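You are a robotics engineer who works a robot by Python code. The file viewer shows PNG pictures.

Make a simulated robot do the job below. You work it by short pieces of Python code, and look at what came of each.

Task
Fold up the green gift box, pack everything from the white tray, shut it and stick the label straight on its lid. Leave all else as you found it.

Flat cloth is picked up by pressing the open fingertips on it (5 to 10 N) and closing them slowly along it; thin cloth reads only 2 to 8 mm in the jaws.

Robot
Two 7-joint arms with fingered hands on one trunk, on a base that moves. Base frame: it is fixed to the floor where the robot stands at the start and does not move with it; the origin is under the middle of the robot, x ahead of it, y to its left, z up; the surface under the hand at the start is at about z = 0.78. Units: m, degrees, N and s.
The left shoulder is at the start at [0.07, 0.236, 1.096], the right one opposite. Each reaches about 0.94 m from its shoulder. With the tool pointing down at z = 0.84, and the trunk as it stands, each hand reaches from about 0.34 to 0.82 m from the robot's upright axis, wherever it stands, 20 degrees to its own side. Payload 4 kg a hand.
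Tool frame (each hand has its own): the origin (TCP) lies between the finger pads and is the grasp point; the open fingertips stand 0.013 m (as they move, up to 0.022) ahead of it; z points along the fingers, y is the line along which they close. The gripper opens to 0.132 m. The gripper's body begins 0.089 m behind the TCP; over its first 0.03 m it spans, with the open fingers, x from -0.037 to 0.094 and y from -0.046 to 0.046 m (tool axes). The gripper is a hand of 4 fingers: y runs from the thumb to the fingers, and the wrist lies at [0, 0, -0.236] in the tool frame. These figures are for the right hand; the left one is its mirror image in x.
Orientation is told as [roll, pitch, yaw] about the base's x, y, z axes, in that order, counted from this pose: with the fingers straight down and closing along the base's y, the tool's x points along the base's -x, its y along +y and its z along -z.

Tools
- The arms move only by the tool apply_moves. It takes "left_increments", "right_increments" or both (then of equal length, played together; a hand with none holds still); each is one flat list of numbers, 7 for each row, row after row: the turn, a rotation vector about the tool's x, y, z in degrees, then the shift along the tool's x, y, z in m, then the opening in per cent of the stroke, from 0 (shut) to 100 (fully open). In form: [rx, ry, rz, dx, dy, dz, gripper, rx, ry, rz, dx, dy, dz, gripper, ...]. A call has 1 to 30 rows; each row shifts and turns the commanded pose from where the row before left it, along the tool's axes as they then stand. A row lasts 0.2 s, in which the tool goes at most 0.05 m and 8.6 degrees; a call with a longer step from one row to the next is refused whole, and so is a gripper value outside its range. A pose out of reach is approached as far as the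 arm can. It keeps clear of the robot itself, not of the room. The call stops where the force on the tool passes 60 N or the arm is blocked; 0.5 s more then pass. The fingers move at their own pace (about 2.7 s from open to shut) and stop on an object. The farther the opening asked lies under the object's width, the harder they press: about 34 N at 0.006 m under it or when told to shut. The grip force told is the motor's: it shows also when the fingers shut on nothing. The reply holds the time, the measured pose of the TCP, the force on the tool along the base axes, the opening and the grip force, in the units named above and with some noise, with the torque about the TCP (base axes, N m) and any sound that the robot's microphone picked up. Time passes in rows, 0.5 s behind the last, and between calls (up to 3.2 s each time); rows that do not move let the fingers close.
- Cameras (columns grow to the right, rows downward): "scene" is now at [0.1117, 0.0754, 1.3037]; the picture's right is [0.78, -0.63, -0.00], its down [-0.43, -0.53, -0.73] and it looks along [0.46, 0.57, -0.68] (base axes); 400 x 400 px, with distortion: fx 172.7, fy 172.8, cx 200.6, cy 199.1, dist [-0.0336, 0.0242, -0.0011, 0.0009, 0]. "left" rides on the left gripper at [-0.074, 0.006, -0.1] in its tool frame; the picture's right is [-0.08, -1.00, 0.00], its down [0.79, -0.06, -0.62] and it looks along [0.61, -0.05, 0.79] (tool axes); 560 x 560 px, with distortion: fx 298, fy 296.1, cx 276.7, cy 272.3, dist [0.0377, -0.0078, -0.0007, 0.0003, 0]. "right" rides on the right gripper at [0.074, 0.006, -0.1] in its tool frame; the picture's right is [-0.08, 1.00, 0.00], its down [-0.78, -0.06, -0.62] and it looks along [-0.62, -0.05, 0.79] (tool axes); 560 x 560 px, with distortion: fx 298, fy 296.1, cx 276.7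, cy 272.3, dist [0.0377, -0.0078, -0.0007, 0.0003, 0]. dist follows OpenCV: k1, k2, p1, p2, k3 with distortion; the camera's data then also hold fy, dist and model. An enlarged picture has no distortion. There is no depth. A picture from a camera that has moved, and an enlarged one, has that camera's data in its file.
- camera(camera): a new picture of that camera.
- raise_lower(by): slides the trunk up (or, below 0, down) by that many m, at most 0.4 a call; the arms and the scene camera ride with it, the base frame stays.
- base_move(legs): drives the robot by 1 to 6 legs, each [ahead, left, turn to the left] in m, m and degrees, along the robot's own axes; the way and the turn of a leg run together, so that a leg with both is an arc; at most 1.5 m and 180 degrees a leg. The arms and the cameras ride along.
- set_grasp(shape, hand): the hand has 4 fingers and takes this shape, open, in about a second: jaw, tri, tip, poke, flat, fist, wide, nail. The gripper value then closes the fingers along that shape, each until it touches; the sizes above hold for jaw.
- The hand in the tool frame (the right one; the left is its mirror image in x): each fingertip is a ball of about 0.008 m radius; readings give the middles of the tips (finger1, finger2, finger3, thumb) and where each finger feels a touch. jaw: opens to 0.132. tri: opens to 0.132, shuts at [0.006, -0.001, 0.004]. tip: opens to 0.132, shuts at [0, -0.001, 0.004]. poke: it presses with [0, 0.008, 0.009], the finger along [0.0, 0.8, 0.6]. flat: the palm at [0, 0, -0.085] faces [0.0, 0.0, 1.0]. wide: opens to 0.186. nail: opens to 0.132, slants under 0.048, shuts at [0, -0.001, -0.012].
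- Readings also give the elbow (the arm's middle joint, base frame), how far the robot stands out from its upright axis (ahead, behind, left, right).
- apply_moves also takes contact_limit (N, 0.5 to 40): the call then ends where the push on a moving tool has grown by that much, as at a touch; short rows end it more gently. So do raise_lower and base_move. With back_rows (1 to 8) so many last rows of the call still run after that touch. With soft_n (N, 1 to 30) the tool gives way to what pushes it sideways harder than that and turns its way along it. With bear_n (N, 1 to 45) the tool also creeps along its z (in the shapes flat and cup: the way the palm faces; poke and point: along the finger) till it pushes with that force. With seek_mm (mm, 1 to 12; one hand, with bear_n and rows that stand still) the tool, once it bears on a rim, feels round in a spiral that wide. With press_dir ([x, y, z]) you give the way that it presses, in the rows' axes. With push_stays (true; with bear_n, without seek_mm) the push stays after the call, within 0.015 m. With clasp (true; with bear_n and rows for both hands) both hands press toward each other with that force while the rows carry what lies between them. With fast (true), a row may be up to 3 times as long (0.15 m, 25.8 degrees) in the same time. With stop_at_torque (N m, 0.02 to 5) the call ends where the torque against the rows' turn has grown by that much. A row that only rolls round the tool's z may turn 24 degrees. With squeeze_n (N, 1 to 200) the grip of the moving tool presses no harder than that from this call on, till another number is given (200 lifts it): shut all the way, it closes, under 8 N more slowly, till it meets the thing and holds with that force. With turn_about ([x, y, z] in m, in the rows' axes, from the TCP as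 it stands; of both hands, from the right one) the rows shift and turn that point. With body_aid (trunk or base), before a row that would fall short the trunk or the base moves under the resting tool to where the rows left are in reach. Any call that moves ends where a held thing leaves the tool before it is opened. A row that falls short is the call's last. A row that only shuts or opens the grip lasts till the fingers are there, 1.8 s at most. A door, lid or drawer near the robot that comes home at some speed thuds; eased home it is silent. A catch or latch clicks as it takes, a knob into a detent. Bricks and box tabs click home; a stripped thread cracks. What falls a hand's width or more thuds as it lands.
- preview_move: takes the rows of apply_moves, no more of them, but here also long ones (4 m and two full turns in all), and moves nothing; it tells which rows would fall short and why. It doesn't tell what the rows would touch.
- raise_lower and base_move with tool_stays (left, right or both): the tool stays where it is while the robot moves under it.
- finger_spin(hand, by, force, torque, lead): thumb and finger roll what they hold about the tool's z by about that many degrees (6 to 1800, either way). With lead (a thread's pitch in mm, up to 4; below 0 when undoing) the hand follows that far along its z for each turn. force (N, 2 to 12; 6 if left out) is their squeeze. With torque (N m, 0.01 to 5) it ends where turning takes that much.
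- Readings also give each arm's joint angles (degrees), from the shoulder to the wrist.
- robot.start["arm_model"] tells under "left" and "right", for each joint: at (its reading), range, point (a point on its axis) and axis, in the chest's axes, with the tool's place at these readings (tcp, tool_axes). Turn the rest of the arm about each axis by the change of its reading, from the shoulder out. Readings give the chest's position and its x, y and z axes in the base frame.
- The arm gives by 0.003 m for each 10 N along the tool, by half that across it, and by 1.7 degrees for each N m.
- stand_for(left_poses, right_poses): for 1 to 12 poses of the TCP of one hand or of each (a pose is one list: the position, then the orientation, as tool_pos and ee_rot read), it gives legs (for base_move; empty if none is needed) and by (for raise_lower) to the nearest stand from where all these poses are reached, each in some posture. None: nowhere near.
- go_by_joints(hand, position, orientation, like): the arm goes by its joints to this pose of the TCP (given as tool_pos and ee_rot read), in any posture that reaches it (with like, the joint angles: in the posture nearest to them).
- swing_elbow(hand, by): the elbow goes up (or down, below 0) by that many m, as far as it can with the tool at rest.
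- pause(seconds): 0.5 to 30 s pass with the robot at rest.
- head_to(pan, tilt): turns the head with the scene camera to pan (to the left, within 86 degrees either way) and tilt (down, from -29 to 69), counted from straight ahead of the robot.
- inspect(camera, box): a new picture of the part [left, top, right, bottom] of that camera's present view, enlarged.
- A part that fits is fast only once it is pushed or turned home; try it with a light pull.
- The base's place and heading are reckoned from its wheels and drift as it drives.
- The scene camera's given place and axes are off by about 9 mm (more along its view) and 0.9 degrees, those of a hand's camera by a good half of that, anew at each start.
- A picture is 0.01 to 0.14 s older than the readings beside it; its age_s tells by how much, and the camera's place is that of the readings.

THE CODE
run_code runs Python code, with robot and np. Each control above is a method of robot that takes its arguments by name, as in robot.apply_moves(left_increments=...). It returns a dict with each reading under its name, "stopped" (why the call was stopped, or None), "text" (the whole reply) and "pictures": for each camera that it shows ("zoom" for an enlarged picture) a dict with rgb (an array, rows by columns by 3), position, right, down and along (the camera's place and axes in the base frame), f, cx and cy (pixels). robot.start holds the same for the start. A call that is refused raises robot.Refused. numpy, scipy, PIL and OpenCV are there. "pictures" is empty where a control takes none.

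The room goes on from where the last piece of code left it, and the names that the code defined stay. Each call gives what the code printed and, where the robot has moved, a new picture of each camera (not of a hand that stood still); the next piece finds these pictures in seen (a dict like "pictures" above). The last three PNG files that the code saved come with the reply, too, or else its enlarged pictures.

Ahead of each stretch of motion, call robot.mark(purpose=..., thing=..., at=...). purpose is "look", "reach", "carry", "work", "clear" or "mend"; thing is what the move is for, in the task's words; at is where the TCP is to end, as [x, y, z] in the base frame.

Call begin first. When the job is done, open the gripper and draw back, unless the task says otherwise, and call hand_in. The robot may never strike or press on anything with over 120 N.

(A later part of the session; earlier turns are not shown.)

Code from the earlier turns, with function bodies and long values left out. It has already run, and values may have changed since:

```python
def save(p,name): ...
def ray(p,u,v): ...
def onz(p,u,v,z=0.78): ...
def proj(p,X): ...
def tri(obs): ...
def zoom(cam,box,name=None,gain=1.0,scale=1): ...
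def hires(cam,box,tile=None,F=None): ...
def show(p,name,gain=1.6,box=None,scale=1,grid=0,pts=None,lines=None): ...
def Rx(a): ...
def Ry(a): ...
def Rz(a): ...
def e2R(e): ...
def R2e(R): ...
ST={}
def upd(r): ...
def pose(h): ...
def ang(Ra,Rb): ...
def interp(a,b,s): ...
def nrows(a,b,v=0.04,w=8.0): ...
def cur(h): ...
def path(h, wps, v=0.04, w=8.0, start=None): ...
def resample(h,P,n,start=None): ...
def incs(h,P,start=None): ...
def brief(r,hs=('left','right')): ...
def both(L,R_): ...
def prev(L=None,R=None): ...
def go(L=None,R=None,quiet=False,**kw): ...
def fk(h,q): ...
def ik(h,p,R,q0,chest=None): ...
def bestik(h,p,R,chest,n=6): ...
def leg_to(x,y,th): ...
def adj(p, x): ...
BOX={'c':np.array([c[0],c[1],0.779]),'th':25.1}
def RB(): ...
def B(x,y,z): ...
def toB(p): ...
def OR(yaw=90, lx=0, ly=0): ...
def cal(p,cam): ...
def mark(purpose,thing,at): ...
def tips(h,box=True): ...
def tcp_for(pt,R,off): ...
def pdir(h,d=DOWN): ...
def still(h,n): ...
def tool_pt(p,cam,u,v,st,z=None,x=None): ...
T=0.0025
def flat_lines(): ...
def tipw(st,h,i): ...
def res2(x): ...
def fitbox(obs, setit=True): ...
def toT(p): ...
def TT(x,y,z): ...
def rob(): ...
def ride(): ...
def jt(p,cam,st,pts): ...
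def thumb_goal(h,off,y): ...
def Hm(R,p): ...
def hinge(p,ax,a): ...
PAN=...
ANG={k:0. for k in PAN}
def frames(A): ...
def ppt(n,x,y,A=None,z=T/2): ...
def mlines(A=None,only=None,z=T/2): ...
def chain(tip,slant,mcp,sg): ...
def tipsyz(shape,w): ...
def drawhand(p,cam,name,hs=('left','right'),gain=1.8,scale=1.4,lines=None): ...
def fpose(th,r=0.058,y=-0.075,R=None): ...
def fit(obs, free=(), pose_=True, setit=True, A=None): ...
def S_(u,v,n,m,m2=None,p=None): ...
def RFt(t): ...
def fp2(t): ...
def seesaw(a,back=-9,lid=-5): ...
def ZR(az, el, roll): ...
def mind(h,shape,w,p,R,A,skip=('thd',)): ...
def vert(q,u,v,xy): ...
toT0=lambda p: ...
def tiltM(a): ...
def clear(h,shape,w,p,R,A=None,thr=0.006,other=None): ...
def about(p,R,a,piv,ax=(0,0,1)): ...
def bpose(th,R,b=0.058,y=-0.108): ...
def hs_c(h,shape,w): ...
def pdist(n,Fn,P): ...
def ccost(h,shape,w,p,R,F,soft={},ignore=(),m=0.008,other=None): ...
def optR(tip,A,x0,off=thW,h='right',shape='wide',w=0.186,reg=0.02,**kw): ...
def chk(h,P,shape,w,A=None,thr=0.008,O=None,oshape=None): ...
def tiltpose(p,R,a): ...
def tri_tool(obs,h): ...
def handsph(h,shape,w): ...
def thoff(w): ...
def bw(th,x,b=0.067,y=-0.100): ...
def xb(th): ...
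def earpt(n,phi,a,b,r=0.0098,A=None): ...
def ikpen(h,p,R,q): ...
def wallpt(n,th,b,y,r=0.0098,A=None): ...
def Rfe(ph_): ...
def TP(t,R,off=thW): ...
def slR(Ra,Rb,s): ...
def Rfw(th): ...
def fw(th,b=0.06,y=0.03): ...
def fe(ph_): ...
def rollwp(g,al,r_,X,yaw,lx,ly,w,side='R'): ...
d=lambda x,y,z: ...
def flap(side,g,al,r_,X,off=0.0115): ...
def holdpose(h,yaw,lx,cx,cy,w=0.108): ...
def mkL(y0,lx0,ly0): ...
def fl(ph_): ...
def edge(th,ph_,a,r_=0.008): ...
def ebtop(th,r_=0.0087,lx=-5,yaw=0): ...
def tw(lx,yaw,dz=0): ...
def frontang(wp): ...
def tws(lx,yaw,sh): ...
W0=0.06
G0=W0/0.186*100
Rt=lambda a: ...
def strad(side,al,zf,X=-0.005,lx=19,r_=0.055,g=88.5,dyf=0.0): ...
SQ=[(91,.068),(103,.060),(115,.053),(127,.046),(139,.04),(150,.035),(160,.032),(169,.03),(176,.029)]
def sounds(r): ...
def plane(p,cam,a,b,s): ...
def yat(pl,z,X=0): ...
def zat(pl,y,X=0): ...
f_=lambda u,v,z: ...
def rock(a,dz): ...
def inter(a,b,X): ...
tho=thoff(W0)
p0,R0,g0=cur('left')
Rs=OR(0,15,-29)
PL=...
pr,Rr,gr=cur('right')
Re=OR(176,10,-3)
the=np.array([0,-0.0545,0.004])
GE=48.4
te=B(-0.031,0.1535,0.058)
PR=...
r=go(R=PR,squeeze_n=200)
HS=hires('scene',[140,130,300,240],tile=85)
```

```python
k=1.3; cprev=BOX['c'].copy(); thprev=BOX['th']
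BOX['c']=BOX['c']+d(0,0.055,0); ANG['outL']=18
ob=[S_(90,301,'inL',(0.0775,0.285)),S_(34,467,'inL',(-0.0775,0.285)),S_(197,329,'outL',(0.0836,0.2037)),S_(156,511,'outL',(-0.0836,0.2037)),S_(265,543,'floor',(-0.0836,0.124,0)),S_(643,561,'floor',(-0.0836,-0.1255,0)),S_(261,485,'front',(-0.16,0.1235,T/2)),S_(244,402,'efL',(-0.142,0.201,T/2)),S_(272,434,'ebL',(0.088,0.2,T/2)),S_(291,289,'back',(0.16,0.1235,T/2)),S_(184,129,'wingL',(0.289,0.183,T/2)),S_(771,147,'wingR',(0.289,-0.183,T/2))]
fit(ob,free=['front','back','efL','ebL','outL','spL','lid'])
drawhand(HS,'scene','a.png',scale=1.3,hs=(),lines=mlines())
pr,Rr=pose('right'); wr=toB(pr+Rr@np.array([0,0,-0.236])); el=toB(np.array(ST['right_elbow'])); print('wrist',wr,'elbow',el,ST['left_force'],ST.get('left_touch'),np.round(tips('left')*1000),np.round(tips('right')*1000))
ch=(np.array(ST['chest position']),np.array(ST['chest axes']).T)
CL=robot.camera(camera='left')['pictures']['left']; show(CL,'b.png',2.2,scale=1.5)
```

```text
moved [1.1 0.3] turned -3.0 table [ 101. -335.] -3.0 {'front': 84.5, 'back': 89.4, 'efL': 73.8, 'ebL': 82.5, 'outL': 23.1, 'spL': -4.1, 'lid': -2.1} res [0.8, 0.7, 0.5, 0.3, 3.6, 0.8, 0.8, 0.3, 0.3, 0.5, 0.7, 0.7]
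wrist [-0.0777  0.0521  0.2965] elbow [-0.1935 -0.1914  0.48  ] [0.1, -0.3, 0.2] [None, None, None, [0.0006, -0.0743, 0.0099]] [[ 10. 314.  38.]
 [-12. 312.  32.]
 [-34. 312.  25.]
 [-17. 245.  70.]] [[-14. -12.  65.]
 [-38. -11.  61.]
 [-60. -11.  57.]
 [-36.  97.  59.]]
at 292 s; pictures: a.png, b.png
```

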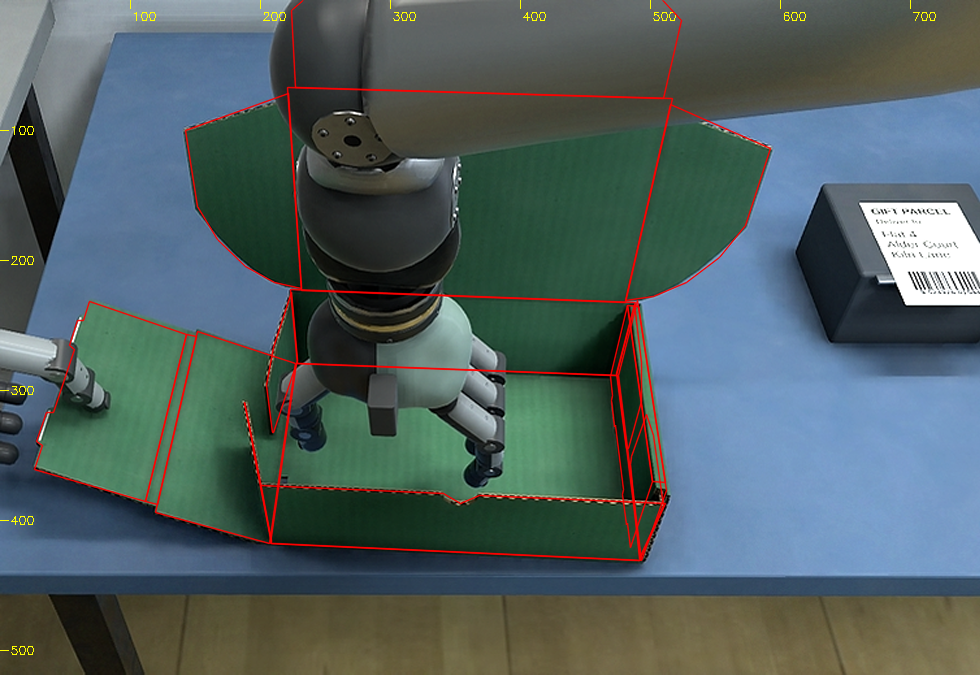

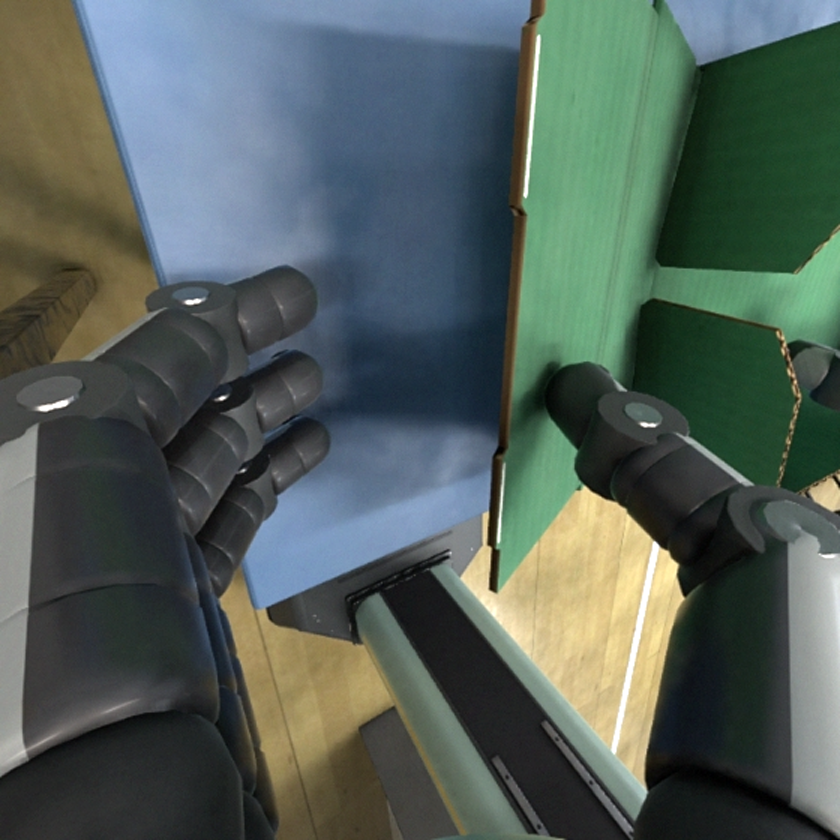

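```python
import inspect, time
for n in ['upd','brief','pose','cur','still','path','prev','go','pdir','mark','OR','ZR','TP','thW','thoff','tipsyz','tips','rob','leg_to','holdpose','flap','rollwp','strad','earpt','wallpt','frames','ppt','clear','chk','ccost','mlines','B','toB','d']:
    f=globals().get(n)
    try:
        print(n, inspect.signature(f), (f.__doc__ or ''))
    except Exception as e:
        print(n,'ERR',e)
print(BOX, ANG)
print(SQ, W0, G0)
print(PAN)
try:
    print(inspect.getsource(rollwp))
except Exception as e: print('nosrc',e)
HS=hires('scene',[120,110,320,260],tile=85); drawhand(HS,'scene','a.png',scale=1.2,hs=(),lines=mlines())
p=robot.camera(camera='left')['pictures']['left']; show(p['rgb'],'b.png') if False else None
from PIL import Image
Image.fromarray(p['rgb']).save('b.png')
p=robot.camera(camera='right')['pictures']['right']; Image.fromarray(p['rgb']).save('c.png')
```

```text
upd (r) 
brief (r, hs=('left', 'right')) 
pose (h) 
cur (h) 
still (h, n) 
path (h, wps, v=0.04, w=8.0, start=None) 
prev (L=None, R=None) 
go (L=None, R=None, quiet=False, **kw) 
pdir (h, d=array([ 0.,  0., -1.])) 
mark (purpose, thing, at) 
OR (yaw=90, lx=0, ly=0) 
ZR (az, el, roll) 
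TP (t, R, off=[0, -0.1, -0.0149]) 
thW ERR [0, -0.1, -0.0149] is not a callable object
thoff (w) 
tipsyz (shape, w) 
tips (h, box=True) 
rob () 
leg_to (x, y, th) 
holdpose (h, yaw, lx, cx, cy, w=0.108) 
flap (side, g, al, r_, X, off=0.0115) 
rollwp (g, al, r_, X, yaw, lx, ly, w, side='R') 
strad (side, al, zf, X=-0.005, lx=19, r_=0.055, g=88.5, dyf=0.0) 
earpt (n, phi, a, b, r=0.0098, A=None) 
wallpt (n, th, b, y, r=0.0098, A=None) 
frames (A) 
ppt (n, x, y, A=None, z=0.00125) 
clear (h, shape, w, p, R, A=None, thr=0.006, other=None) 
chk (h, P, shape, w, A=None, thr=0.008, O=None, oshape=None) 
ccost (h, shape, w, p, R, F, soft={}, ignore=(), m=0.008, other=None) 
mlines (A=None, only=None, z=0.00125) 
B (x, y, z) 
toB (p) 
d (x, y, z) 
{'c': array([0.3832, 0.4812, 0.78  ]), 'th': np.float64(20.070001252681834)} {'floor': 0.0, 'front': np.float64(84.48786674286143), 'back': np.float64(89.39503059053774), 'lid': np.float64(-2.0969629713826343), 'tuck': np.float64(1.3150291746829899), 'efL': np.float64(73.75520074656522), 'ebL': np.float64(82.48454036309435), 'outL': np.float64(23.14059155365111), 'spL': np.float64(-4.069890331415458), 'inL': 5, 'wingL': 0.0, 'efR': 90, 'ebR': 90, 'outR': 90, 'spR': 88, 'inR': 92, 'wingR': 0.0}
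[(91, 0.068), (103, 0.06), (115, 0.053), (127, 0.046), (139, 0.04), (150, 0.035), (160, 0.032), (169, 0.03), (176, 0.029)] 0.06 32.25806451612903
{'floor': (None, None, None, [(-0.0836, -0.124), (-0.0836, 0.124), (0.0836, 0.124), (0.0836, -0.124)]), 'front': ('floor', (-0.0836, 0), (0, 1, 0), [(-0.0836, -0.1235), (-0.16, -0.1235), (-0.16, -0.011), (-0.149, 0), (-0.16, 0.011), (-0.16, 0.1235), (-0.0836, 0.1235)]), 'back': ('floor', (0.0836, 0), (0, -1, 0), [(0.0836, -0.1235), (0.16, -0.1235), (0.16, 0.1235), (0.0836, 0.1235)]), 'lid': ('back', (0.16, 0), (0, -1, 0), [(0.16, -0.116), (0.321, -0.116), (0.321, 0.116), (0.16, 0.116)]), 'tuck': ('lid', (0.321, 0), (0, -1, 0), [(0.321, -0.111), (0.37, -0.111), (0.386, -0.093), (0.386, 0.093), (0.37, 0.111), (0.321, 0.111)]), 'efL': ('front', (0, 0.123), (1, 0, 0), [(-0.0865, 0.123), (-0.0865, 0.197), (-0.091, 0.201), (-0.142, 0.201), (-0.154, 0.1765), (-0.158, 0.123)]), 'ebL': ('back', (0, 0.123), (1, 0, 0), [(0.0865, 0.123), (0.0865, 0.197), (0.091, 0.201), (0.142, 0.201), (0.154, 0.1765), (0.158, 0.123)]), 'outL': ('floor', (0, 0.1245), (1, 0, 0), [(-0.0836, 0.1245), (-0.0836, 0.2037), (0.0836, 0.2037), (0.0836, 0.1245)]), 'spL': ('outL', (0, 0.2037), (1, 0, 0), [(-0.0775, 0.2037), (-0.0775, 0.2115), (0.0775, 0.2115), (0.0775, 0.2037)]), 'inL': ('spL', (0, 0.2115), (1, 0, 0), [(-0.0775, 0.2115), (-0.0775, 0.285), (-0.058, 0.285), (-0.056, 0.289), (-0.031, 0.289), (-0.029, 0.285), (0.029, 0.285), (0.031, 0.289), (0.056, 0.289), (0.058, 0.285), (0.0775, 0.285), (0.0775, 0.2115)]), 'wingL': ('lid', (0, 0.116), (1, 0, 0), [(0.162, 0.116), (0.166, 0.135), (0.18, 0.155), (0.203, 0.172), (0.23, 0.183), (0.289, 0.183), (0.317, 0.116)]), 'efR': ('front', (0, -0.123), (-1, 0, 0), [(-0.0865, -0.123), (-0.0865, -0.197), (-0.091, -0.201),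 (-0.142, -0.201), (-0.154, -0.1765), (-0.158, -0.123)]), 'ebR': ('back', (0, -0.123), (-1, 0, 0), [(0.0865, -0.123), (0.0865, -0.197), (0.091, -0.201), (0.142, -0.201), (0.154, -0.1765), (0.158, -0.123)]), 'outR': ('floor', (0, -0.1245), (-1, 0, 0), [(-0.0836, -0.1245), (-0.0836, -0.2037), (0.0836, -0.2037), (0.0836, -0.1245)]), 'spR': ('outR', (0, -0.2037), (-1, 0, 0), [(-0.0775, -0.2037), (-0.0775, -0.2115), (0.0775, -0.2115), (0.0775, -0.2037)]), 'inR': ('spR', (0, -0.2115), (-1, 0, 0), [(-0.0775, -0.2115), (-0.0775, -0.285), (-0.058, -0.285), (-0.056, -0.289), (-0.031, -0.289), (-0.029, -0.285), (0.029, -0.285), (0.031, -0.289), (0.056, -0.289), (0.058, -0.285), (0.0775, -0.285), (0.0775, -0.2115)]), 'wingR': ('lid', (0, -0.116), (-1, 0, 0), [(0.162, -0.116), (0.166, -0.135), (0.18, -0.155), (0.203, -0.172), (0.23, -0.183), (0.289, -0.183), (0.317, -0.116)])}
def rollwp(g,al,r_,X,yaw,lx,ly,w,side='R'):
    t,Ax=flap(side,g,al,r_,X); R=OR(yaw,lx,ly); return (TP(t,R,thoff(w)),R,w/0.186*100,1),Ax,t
at 292 s; pictures: a.png, b.png, c.png
```

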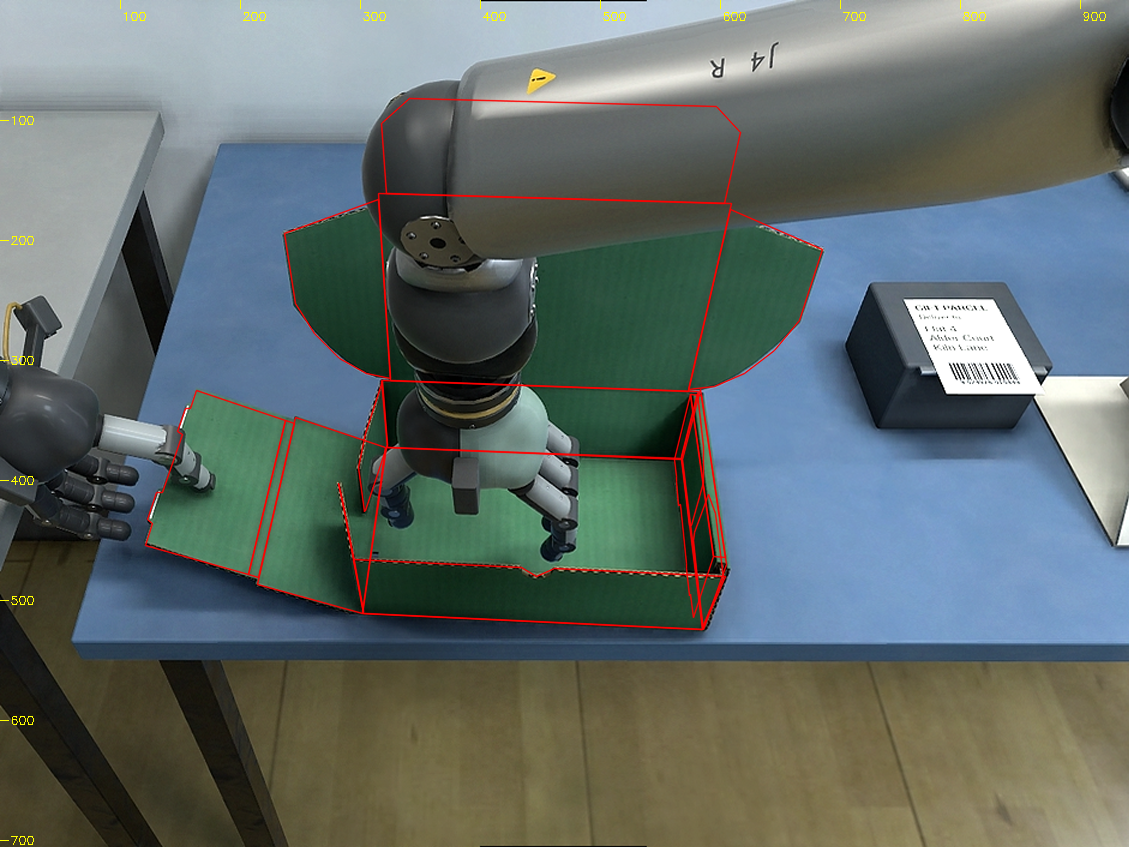

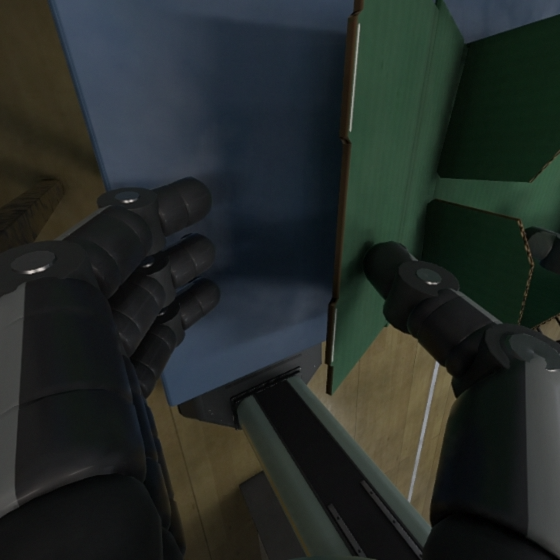

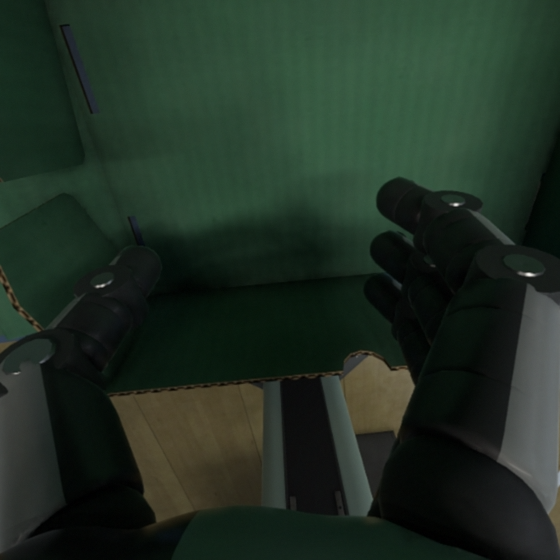

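```python
print(np.round(tips('right')*1000), np.round(tips('left')*1000))
thR=[0,-0.0552,0.003]; thL=[-0.001,-0.040,0.003]
def wpR(t,yaw,lx,ly,n=None): 
    R_=OR(yaw,lx,ly); w=(TP(B(*t),R_,thR),R_,None); return w+(n,) if n else w
def wpL(t,yaw,lx,ly,n=None): 
    R_=OR(yaw,lx,ly); w=(TP(B(*t),R_,thL),R_,None); return w+(n,) if n else w
WR=[wpR((-0.034,0.105,0.092),178,11,9,2),wpR((-0.032,0.130,0.101),180,12,16,1),wpR((-0.031,0.158,0.095),180,12,21,1),wpR((-0.031,0.160,0.066),180,12,24,2),wpR((-0.031,0.140,0.0595),180,12,24,3)]
PR=path('right',WR)
WL=[wpL((-0.035,0.250,0.082),0,22,-22,1),wpL((-0.075,0.255,0.085),0,32,-12,2),wpL((-0.108,0.255,0.070),0,40,-5,2),wpL((-0.104,0.255,0.042),0,45,0,2)]
PL=path('left',WL)
print(len(PR),len(PL))
chk('right',PR,'wide',0.09); chk('left',PL,'wide',0.06,O=PR,oshape=('right','wide',0.09))
for P,fs in((PR,[[x,0.0526,0.005] for x in(-.023,0,.023)]),(PL,[[x,0.038,0.005] for x in(-.023,0,.023)])):
    print([np.round(toB(P[-1][0]+P[-1][1]@np.array(f))*1000) for f in fs])
prev(PL,PR)
print([np.round(ppt('efL',x,y)*1000) for x,y in PAN['efL'][3]]); print([np.round(ppt('inL',x,y)*1000) for x,y in PAN['inL'][3]])
```

```text
[[-14. -12.  65.]
 [-38. -11.  61.]
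 [-60. -11.  57.]
 [-36.  97.  59.]] [[ 10. 314.  38.]
 [-12. 312.  32.]
 [-34. 312.  25.]
 [-17. 245.  70.]]
9 8
right 5 ['floor~f3d 6', 'efL~thd 6']
right 6 ['floor~f3d 4', 'efL~thd -0', 'table~f3d 6']
right 7 ['floor~f3d 2', 'efL~thd -7', 'table~f3d 4']
right 8 ['floor~f3d -1', 'efL~thd -10', 'table~f3d 2']
[array([-44.,  42.,  10.]), array([-22.,  42.,  15.]), array([ 1., 42., 20.])]
[array([-87., 333.,  56.]), array([-103.,  333.,   40.]), array([-120.,  333.,   24.])]
every row is in reach
left fingertips at the last pose, as now bent (base frame): [[0.186, 0.762, 0.835], [0.171, 0.756, 0.819], [0.156, 0.751, 0.802], [0.196, 0.682, 0.82]]
right fingertips at the last pose, as now bent (base frame): [[0.369, 0.52, 0.8], [0.348, 0.512, 0.795], [0.327, 0.504, 0.79], [0.306, 0.601, 0.839]]
[array([-84., 123.,   4.]), array([-13., 144.,  11.]), array([-10., 145.,  16.]), array([-15., 145.,  67.]), array([-39., 138.,  76.]), array([-91., 123.,  75.])]
[array([-78., 205.,  35.]), array([-78., 272.,  65.]), array([-58., 272.,  65.]), array([-56., 275.,  67.]), array([-31., 275.,  67.]), array([-29., 272.,  65.]), array([ 29., 272.,  65.]), array([ 31., 275.,  67.]), array([ 56., 275.,  67.]), array([ 58., 272.,  65.]), array([ 78., 272.,  65.]), array([ 78., 205.,  35.])]
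at 292 s; pictures: scene
```

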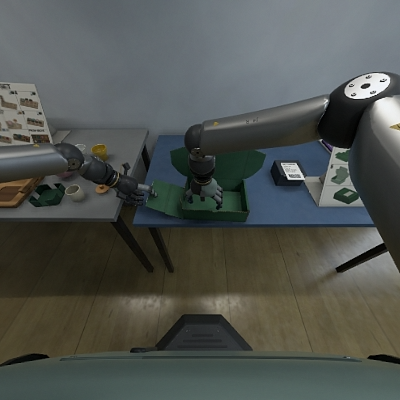

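```python
WR[-1]=wpR((-0.031,0.140,0.061),180,12,24,3); PR=path('right',WR)
mark('work','green gift box',PR[-1][0])
r=go(PL,PR)
r=go(R=still('right',3),bear_n=6,press_dir=pdir('right'),push_stays=True)
print(np.round(tips('right')*1000), np.round(tips('left')*1000))
HS=hires('scene',[120,130,280,240],tile=85); drawhand(HS,'scene','a.png',scale=1.3,hs=(),lines=mlines())
```

```text
t 294.6 stopped: None
  left [0.1799 0.7206 0.8218]  box[-108.8  294.6   41.8] rot [0.0, -44.6, 19.9] F [0.3, 0.1, 0.2] w 0.0598 g 0.2 q [  96   64 -127  132  -27  -54 -143]
  right [0.3274 0.5547 0.8229]  box[-27.2  88.2  42.9] rot [-24.3, 12.4, -160.3] F [0.1, 0.6, 2.9] w 0.0899 g 0.1 q [  98   19 -115   93  -40    0 -105]
  | right_touch: [-, -, [-0.0283, 0.053, 0.0141], [-0.0014, -0.0472, -0.0171]]
  | left joints allow a turn about the tool's z of: [30.0, -320.0]
  | right joints allow a turn about the tool's z of: [300.0, -80.0]
t 295.5 stopped: None
  right [0.3273 0.5552 0.8227]  box[-27.1  88.7  42.7] rot [-24.0, 12.2, -160.2] F [-0.8, 0.8, 5.9] w 0.0891 g 0.1 q [  98   19 -115   93  -41    0 -105]
  | left_mean force: [-0.03, 0.24, 0.02]
  | right_mean force: [0.02, 0.65, 4.96]
  | right_still pressing with: 6
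  | right_touch: [-, -, [-0.0283, 0.0537, 0.0145], [-0.0024, -0.0463, -0.018]]
  | right joints allow a turn about the tool's z of: [300.0, -80.0]
[[  2.  42.  22.]
 [-22.  43.  17.]
 [-45.  45.  13.]
 [-31. 140.  62.]] [[ -89.  332.   55.]
 [-105.  332.   38.]
 [-121.  333.   22.]
 [-106.  254.   41.]]
at 296 s; pictures: scene, right, left, a.png
```

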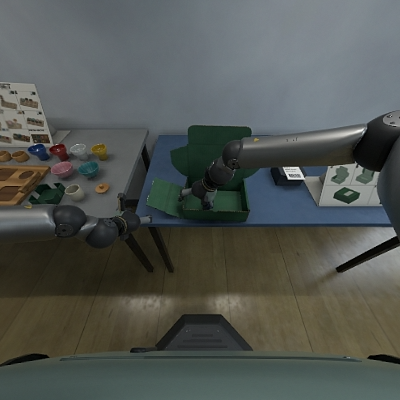

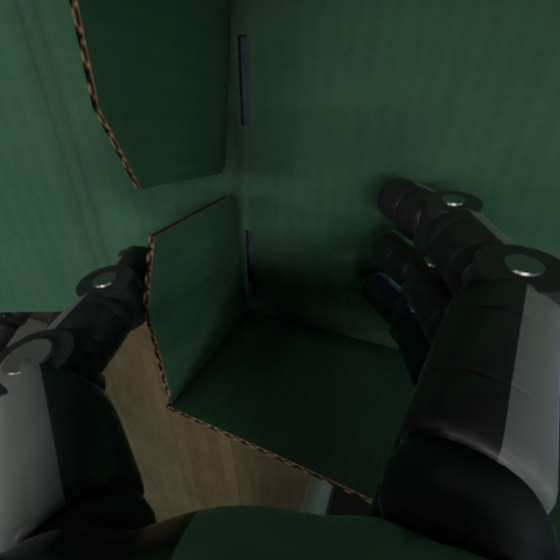

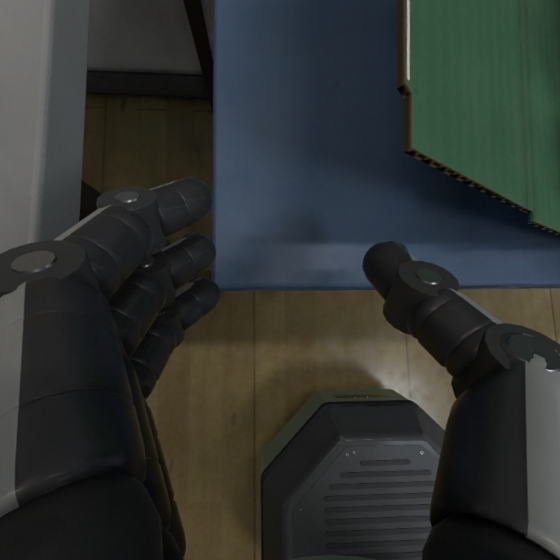

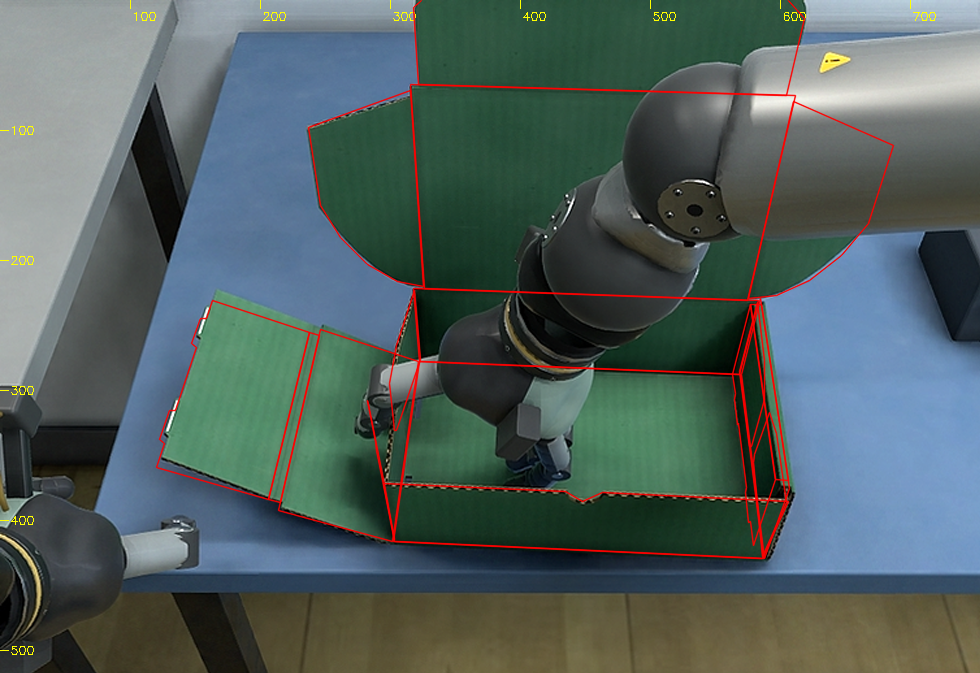

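```python
print(k)
obs=[S_(161,459,'inL',(-0.0775,0.285)),S_(217,290,'inL',(0.0775,0.285)),S_(282,510,'outL',(-0.0836,0.2037)),S_(322,325,'outL',(0.0836,0.2037))]
fit(obs,['outL','spL'],False)
```

```text
(obs, free=(), pose_=True, setit=True, A=None)
1.3
moved [-0. -0.] turned 0.0 table [ 101. -335.] -3.0 {'outL': 24.7, 'spL': -0.3} res [1.0, 0.9, 2.7, 1.0]
at 296 s; pictures: none, as the robot has not moved
```

```python
from scipy.optimize import brentq
ANG['efL']=89
def thumb_touch(g,al,r_,X,lx,ly,w=0.06,bite=0.0012):
    nm,C,rad=handsph('left','wide',w); idx=[i for i,n in enumerate(nm) if n.startswith('th')]
    R_=OR(0,lx,ly)
    def f(off):
        t,Ax=flap('L',g,al,r_,X,off); p_=TP(t,R_,thoff(w)); W=p_+C[idx]@R_.T; P=(W-BOX['c'])@RB()
        return (pdist('inL',frames(Ax)['inL'],P)-rad[idx]).min()+bite
    off=0.045
    while f(off)>0 and off>0.004: off-=0.0005
    t,Ax=flap('L',g,al,r_,X,off); return (TP(t,R_,thoff(w)),R_,None,1),Ax,t,off
S1=[(26,.055,-.068,45,0),(31,.055,-.068,45,-3),(37,.055,-.068,44,-7),(43,.055,-.068,42,-12),(49,.055,-.068,40,-17)]
S2=[(56,.055,-.066,37,-22),(63,.055,-.062,33,-27),(70,.055,-.054,29,-31),(77,.055,-.042,25,-33),(83,.055,-.028,21,-33),(88.5,.055,-.015,18,-31)]
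for g,r_,X,lx,ly in S1+S2:
    wp,Ax,t,off=thumb_touch(g,0,r_,X,lx,ly)
    print(g,np.round(toB(t)*1000),round(off*1000,1),clear('left','wide',0.06,wp[0],wp[1],Ax,other=('right','wide',0.09)+pose('right')) if g<50 else clear('left','wide',0.06,wp[0],wp[1],Ax))
hp=holdpose('right',140,13,0.003,-0.038,0.09); print(np.round(toB(hp[0])*1000),np.round(hp[2]*1000),np.round(hp[3]*1000), clear('right','wide',0.09,hp[0],hp[1],thr=0.02))
nm,C,rad=handsph('left','wide',0.06); print([(n,np.round(c*1000).tolist(),round(r*1000,1)) for n,c,r in zip(nm,C,rad) if n.startswith('th')])
```

```text
26 [-68. 263.  40.] 24.5 ['inL~thm -1']
31 [-68. 259.  53.] 24.0 ['inL~thm -1']
37 [-68. 253.  67.] 23.0 ['inL~thm -1']
43 [-68. 244.  81.] 22.0 ['inL~thm -1']
49 [-68. 234.  94.] 20.5 ['inL~thm -1']
56 [-66. 221. 108.] 19.0 ['inL~thm -1']
63 [-62. 204. 120.] 16.0 ['inL~thm -1']
70 [-54. 186. 130.] 12.0 ['inL~thm -2']
77 [-42. 166. 137.] 9.0 ['inL~thm -2']
83 [-28. 151. 141.] 8.0 ['inL~thd -1']
88.5 [-15. 137. 143.] 8.0 ['inL~thd -1']
[ 11. -45.  18.] [47. -5. 12.] [-41. -71.  11.] ['floor~thd -0', 'lid~cam 12', 'efR~f1m 13', 'ebR~f1d 16', 'outR~f1m 14', 'spR~f1p 17', 'inR~f1m 6', 'table~thd 2']
[('thd', [0.0, -40.0, 4.0], np.float64(9.3)), ('thd', [0.0, -43.0, -3.0], np.float64(9.7)), ('thd', [0.0, -46.0, -10.0], np.float64(10.1)), ('thm', [0.0, -48.0, -17.0], np.float64(10.5)), ('thm', [0.0, -51.0, -28.0], np.float64(11.2)), ('thm', [0.0, -54.0, -39.0], np.float64(11.8)), ('thp', [0.0, -56.0, -49.0], np.float64(12.5)), ('thp', [0.0, -49.0, -60.0], np.float64(12.6)), ('thp', [0.0, -42.0, -70.0], np.float64(12.8)), ('thp', [0.0, -34.0, -80.0], np.float64(12.9))]
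at 296 s; pictures: none, as the robot has not moved
```

```python
W1=[thumb_touch(g,0,r_,X,lx,ly)[0] for g,r_,X,lx,ly in S1]
W1[0]=W1[0][:3]+(2,)
PL=path('left',W1)
r=prev(PL)
mark('work','green gift box',PL[-1][0])
r=go(PL)
print(np.round(tips('left')*1000), ST['right_force'])
HS=hires('scene',[120,130,280,240],tile=85); drawhand(HS,'scene','a.png',scale=1.3,hs=(),lines=mlines(dict(ANG,outL=49,spL=0,inL=0)))
```

```text
every row is in reach
left fingertips at the last pose, as now bent (base frame): [[0.244, 0.758, 0.871], [0.228, 0.752, 0.857], [0.211, 0.746, 0.842], [0.238, 0.677, 0.875]]
t 297.7 stopped: None
  left [0.2294 0.7152 0.8685]  box[-64.1 272.5  88.5] rot [-17.0, -40.4, 20.0] F [-0.6, 0.8, -0.6] w 0.0598 g 0.0 q [ 101   68 -120  124  -28  -23 -148]
  | left_touch: [-, -, -, [-0.0096, -0.0541, -0.0199]]
  | right_still pressing with: 6
  | right_touch: [-, -, [-0.0287, 0.0548, 0.0135], -]
  | left joints allow a turn about the tool's z of: [20.0, -320.0]
[[-36. 307.  92.]
 [-54. 307.  77.]
 [-71. 308.  61.]
 [-69. 233.  96.]] [-1.7, 3.0, 7.0]
at 298 s; pictures: scene, left, a.png
```

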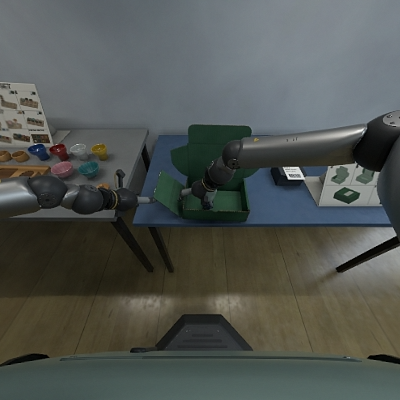

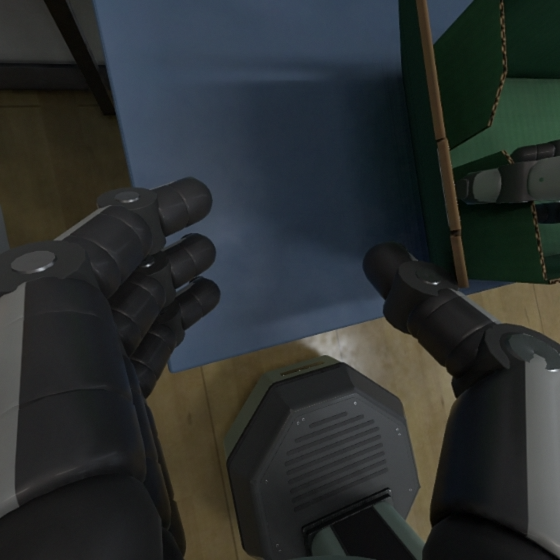

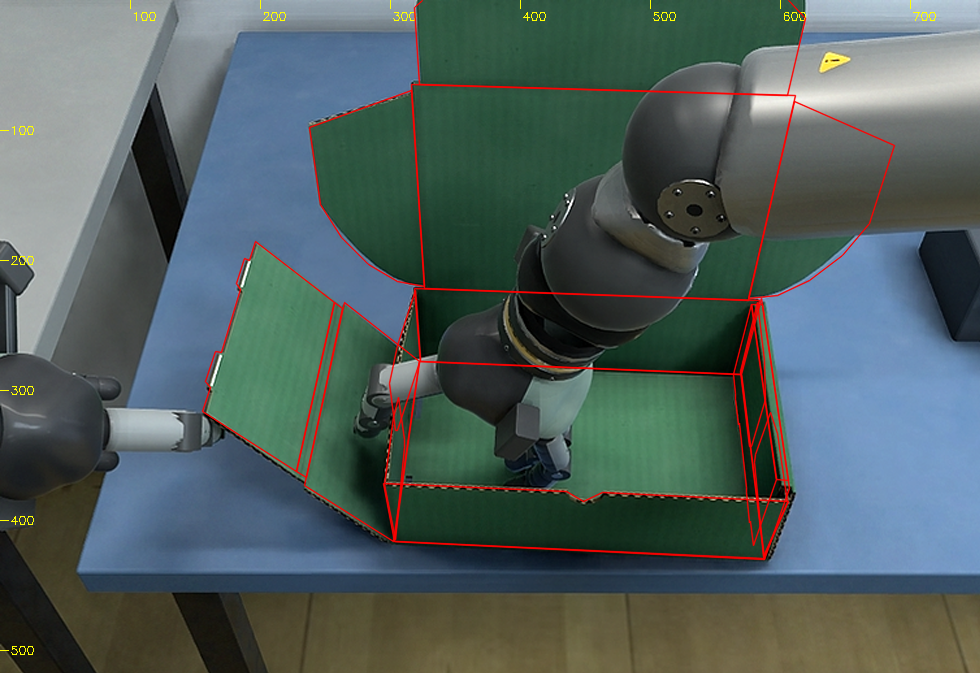

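```python
hp=holdpose('right',140,13,0.003,-0.028,0.09)
st=cur('right')
WR=[(st[0],st[1],None,1),wpR((-0.031,0.143,0.098),180,12,24,2),wpR((-0.022,0.102,0.100),172,12,21,1),wpR((0.015,0.045,0.066),155,13,13),(hp[0]+[0,0,0.014],hp[1],None),(hp[0]+[0,0,0.001],hp[1],None,1)]
PR=path('right',WR)
WL=[thumb_touch(42,0,.055,-.068,42,-12)[0],thumb_touch(36,0,.055,-.068,43,-9)[0]]
PL=path('left',WL); PL=PL+[PL[-1]]*(len(PR)-len(PL))
A_=dict(ANG,outL=36,spL=0,inL=0,efL=84,ebL=86)
chk('right',PR,'wide',0.09,A=A_); print(len(PR))
r=prev(PL,PR)
```

```text
right 0 ['floor~f3d 3', 'efL~thd -3', 'table~f3d 5']
right 1 ['efL~thd 3']
right 12 ['floor~thd 1', 'table~thd 3']
13
every row is in reach
left fingertips at the last pose, as now bent (base frame): [[0.231, 0.778, 0.851], [0.215, 0.772, 0.836], [0.199, 0.766, 0.82], [0.232, 0.696, 0.846]]
right fingertips at the last pose, as now bent (base frame): [[0.409, 0.393, 0.797], [0.388, 0.401, 0.793], [0.367, 0.41, 0.789], [0.426, 0.502, 0.789]]
at 298 s; pictures: scene
```

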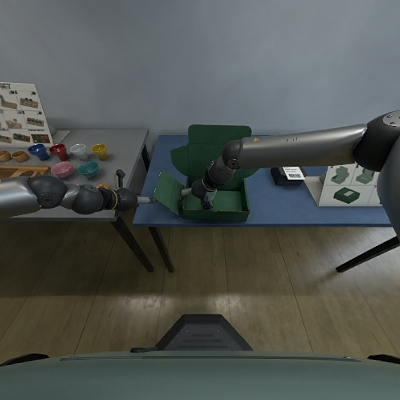

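```python
WR[-1]=(hp[0]+[0,0,0.0035],hp[1],None,1); PR=path('right',WR)
mark('reach','green gift box',hp[0])
r=go(PL,PR)
r=go(R=still('right',4),bear_n=22,press_dir=pdir('right'),push_stays=True)
print(np.round(tips('right')*1000), np.round(tips('left')*1000))
HS=hires('scene',[120,130,280,240],tile=85); drawhand(HS,'scene','a.png',scale=1.3,hs=(),lines=mlines(A_))
```

```text
t 300.9 stopped: None
  left [0.2206 0.7357 0.8436]  box[-65.4 294.8  63.6] rot [-9.1, -43.0, 20.3] F [0.4, 1.1, -0.7] w 0.0598 g 0.0 q [  98   67 -122  125  -26  -35 -149]
  right [0.4068 0.4496 0.799 ]  box[ 11.4 -37.8  19. ] rot [2.4, 9.9, 159.4] F [-0.2, -0.7, 1.5] w 0.092 g 0.0 q [  97    6 -118   69  -72    8  -72]
  | right_touch: [-, -, -, [-0.0059, -0.0599, 0.0138]]
  | left joints allow a turn about the tool's z of: [30.0, -320.0]
  | right joints allow a turn about the tool's z of: [250.0, -110.0]
t 302.2 stopped: None
  right [0.4058 0.4501 0.7982]  box[ 10.6 -37.   18.2] rot [2.0, 9.6, 159.3] F [-0.4, -2.8, 22.9] w 0.09 g 0.0 q [  97    6 -118   68  -71    8  -73]
  | left_mean force: [0.07, -0.1, 0.11]
  | right_mean force: [0.25, -1.64, 16.94]
  | right_still pressing with: 22
  | right_touch: [-, -, [-0.0285, 0.0565, 0.0133], [-0.0065, -0.0603, 0.013]]
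  | right joints allow a turn about the tool's z of: [250.0, -110.0]
[[ -6. -93.  19.]
 [-24. -77.  15.]
 [-41. -64.  11.]
 [ 46.   3.  14.]] [[-43. 331.  72.]
 [-59. 331.  57.]
 [-75. 332.  41.]
 [-68. 255.  68.]]
at 302 s; pictures: scene, right, left, a.png
```

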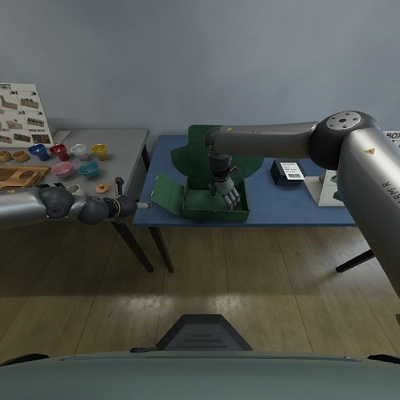

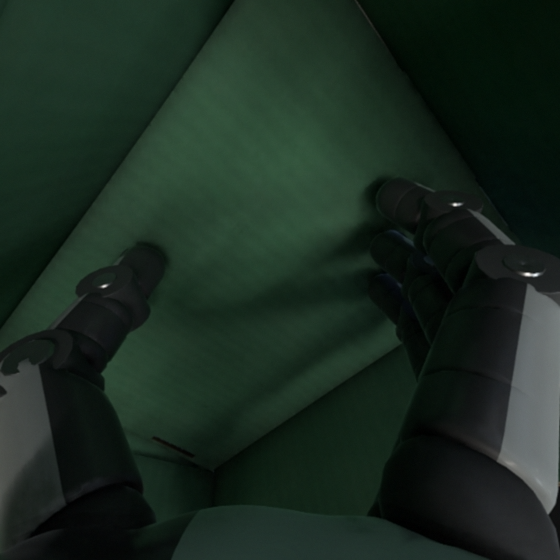

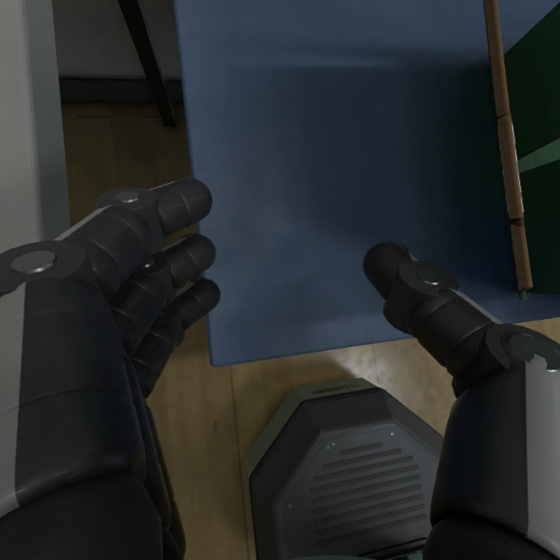

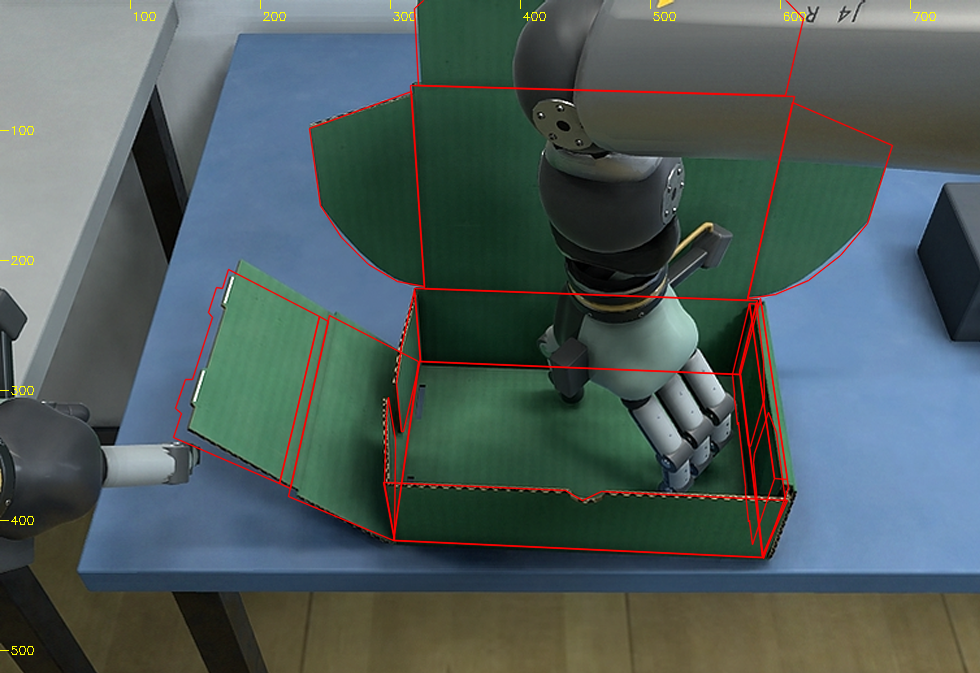

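```python
HS=hires('scene',[150,150,260,230],tile=60); 
drawhand(HS,'scene','a.png',scale=1.3,hs=(),lines=None)
drawhand(HS,'scene','b.png',scale=1.3,hs=(),lines=mlines(dict(A_,outL=42)))
S2=[(44,.055,-.067,41,-14),(50,.055,-.066,38,-20),(57,.055,-.063,34,-26),(64,.055,-.057,30,-31),(71,.055,-.047,25,-33),(78,.055,-.034,21,-33),(84,.055,-.020,18,-32),(88.5,.056,-.010,16,-31)]
W2=[]
oth=('right','wide',0.09)+pose('right')
for g,r_,X,lx,ly in S2:
    wp,Ax,t,off=thumb_touch(g,0,r_,X,lx,ly,bite=0.0005); W2.append(wp); Ax.update(efL=90,ebL=90)
    print(g,np.round(toB(t)*1000),round(off*1000,1),clear('left','wide',0.06,wp[0],wp[1],Ax,other=oth))
for al,ly in [(14,-30),(28,-29),(41,-28),(54,-27),(67,-26),(79,-25)]:
    wp,Ax,t=rollwp(88.5,al,.055,-0.005,0,15,ly,0.06,'L'); wp=(wp[0],wp[1],None,1); W2.append(wp); Ax.update(efL=90,ebL=90)
    print(al,np.round(toB(t)*1000),clear('left','wide',0.06,wp[0],wp[1],Ax,other=oth))
for al,zf in SQ:
    wp,Ax,t,w,ly=strad('L',al,zf,dyf=.0008); Ax.update(efL=90,ebL=90)
    print('s',al,np.round(toB(t)*1000),round(w*1000),round(ly),clear('left','wide',w,wp[0],wp[1],Ax,other=oth))
PL=path('left',W2); print(len(PL)); r=prev(PL+path('left',[strad('L',al,zf,dyf=.0008)[0] for al,zf in SQ],start=PL[-1]))
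```

```text
44 [-67. 243.  82.] 23.0 ['inL~thm -1']
50 [-66. 233.  95.] 21.5 ['inL~thm -1']
57 [-63. 218. 110.] 18.5 ['inL~thm -1']
64 [-57. 201. 122.] 15.0 ['inL~thm -1']
71 [-47. 183. 131.] 12.0 ['inL~thm -1']
78 [-34. 165. 138.] 9.5 ['inL~thm -1']
84 [-20. 149. 141.] 8.5 ['inL~thd -1']
88.5 [-10. 138. 144.] 8.5 ['inL~thd -1']
14 [ -5. 126. 145.] ['inL~thd 2']
28 [ -5. 112. 143.] ['inL~thd 2']
41 [ -5.  99. 138.] ['inL~thd 2']
54 [ -5.  87. 131.] ['inL~thd 2']
67 [ -5.  78. 121.] ['inL~thd 2']
79 [ -5.  71. 111.] ['outL~f2d 5', 'spL~f1d 6', 'inL~thd 2']
s 91 [-5. 66. 98.] 59 -24 ['efL~f3d 4', 'ebL~f1d 5', 'outL~f1d 1', 'spL~f1d 3', 'inL~thd 0']
s 103 [-5. 64. 85.] 59 -20 ['efL~f3d 4', 'ebL~f1d 4', 'outL~f1d 1', 'inL~thd 1']
s 115 [-5. 65. 73.] 56 -17 ['efL~f3d 4', 'ebL~f1d 4', 'outL~f1d 1', 'inL~thd 0']
s 127 [-5. 68. 61.] 52 -13 ['efL~f3d 4', 'ebL~f1d 4', 'outL~f1d 1', 'inL~thd 0']
s 139 [-5. 74. 50.] 45 -10 ['efL~f3d 4', 'ebL~f1d 4', 'outL~f1d 1', 'inL~thd 1']
s 150 [-5. 81. 42.] 38 -7 ['efL~f3d 4', 'ebL~f1d 4', 'outL~f1d 1', 'inL~thd 1']
s 160 [-5. 88. 35.] 30 -4 ['efL~f3d 4', 'ebL~f1d 4', 'outL~f1d 1', 'inL~thd 1']
s 169 [-5. 96. 30.] 22 0 ['efL~f3d 4', 'ebL~f1d 4', 'outL~f1d 1', 'inL~thd 1']
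s 176 [ -5. 103.  27.] 15 3 ['efL~f3d 4', 'ebL~f1d 4', 'outL~f1d 1', 'inL~thd 0']
14
every row is in reach
left fingertips at the last pose, as now bent (base frame): [[0.345, 0.635, 0.815], [0.325, 0.627, 0.808], [0.304, 0.62, 0.801], [0.352, 0.554, 0.805]]
at 302 s; pictures: scene, a.png, b.png
```

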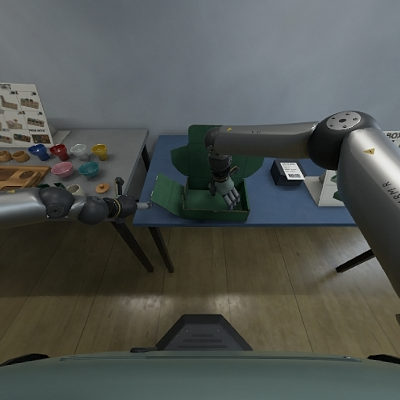

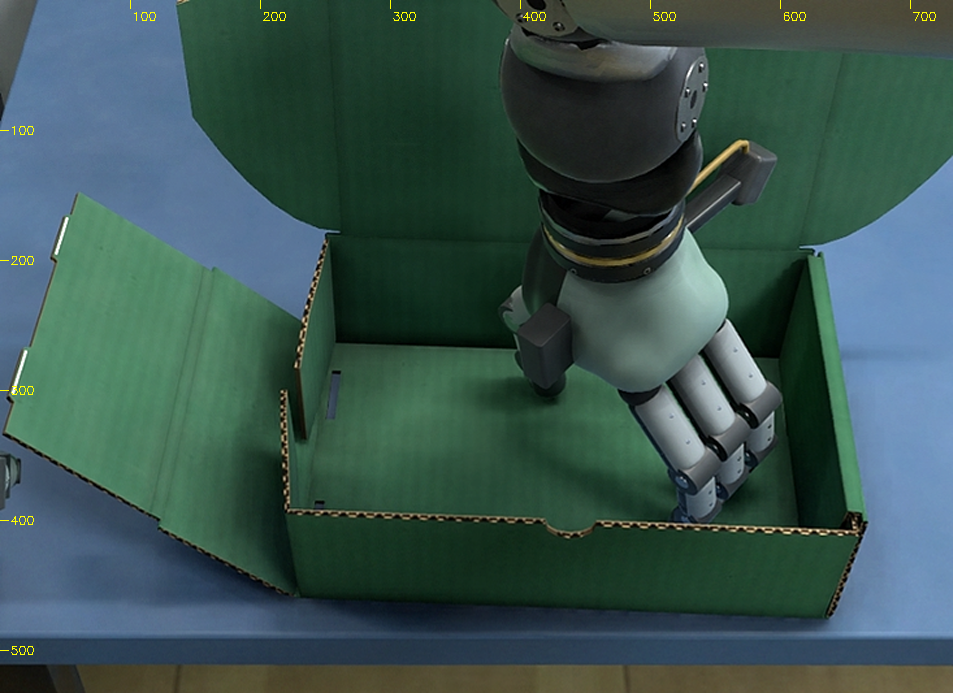

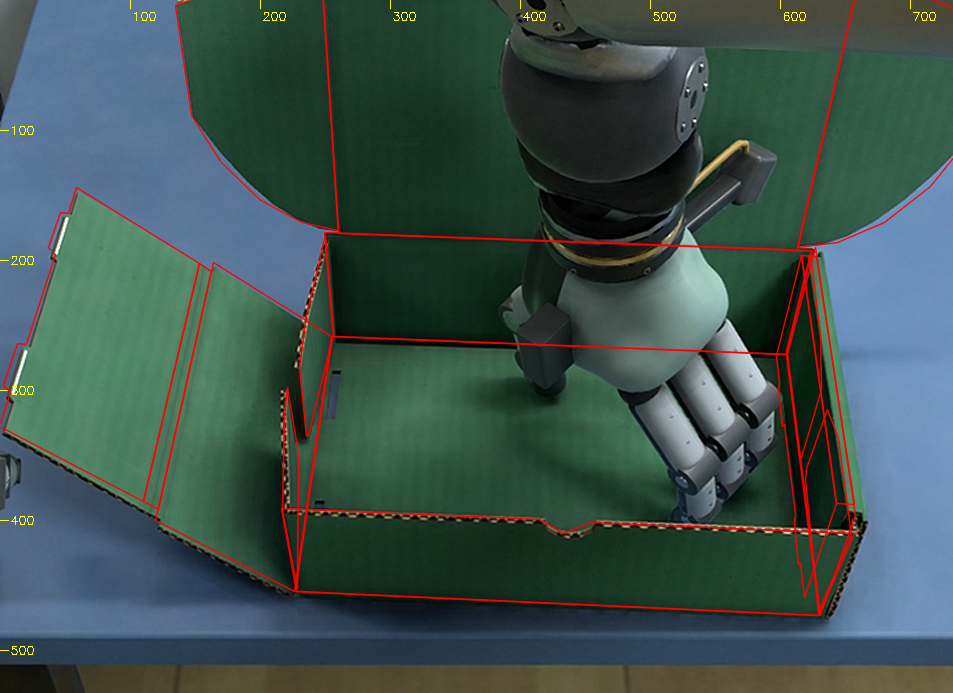

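```python
BOX['c']=B(-0.001,-0.0011,0)
W2=[thumb_touch(g,0,r_,X,lx,ly,bite=0.0005)[0] for g,r_,X,lx,ly in S2]
for al,ly in [(14,-30),(28,-29),(41,-28),(54,-27),(67,-26),(79,-25)]:
    wp=rollwp(88.5,al,.055,-0.005,0,15,ly,0.06,'L')[0]; W2.append((wp[0],wp[1],None,1))
PL=path('left',W2)
mark('work','green gift box',PL[-1][0])
r=go(PL)
print(np.round(tips('left')*1000), ST['right_force'])
HS=hires('scene',[150,150,260,230],tile=60); drawhand(HS,'scene','a.png',scale=1.3,hs=(),lines=mlines(dict(ANG,outL=88.5,spL=39.5,inL=39.5,efL=90,ebL=90)))
```

```text
t 305.4 stopped: None
  left [0.3452 0.581  0.8775]  box[ -0.4 107.9  97.5] rot [-25.2, -14.9, 20.2] F [-0.8, 1.5, 1.7] w 0.0618 g 0.1 q [ 102   33 -113   94  -43    9 -121]
  | left_touch: [-, -, -, [0.0062, -0.047, 0.0143]]
  | right_still pressing with: 22
  | right_touch: [-, -, [-0.0279, 0.0556, 0.0137], [-0.0059, -0.0609, 0.0134]]
  | left joints allow a turn about the tool's z of: [70.0, -310.0]
[[ 27. 140.  84.]
 [  5. 140.  78.]
 [-17. 140.  71.]
 [ -4.  69. 110.]] [-2.8, -4.1, 22.2]
at 305 s; pictures: scene, left, a.png
```

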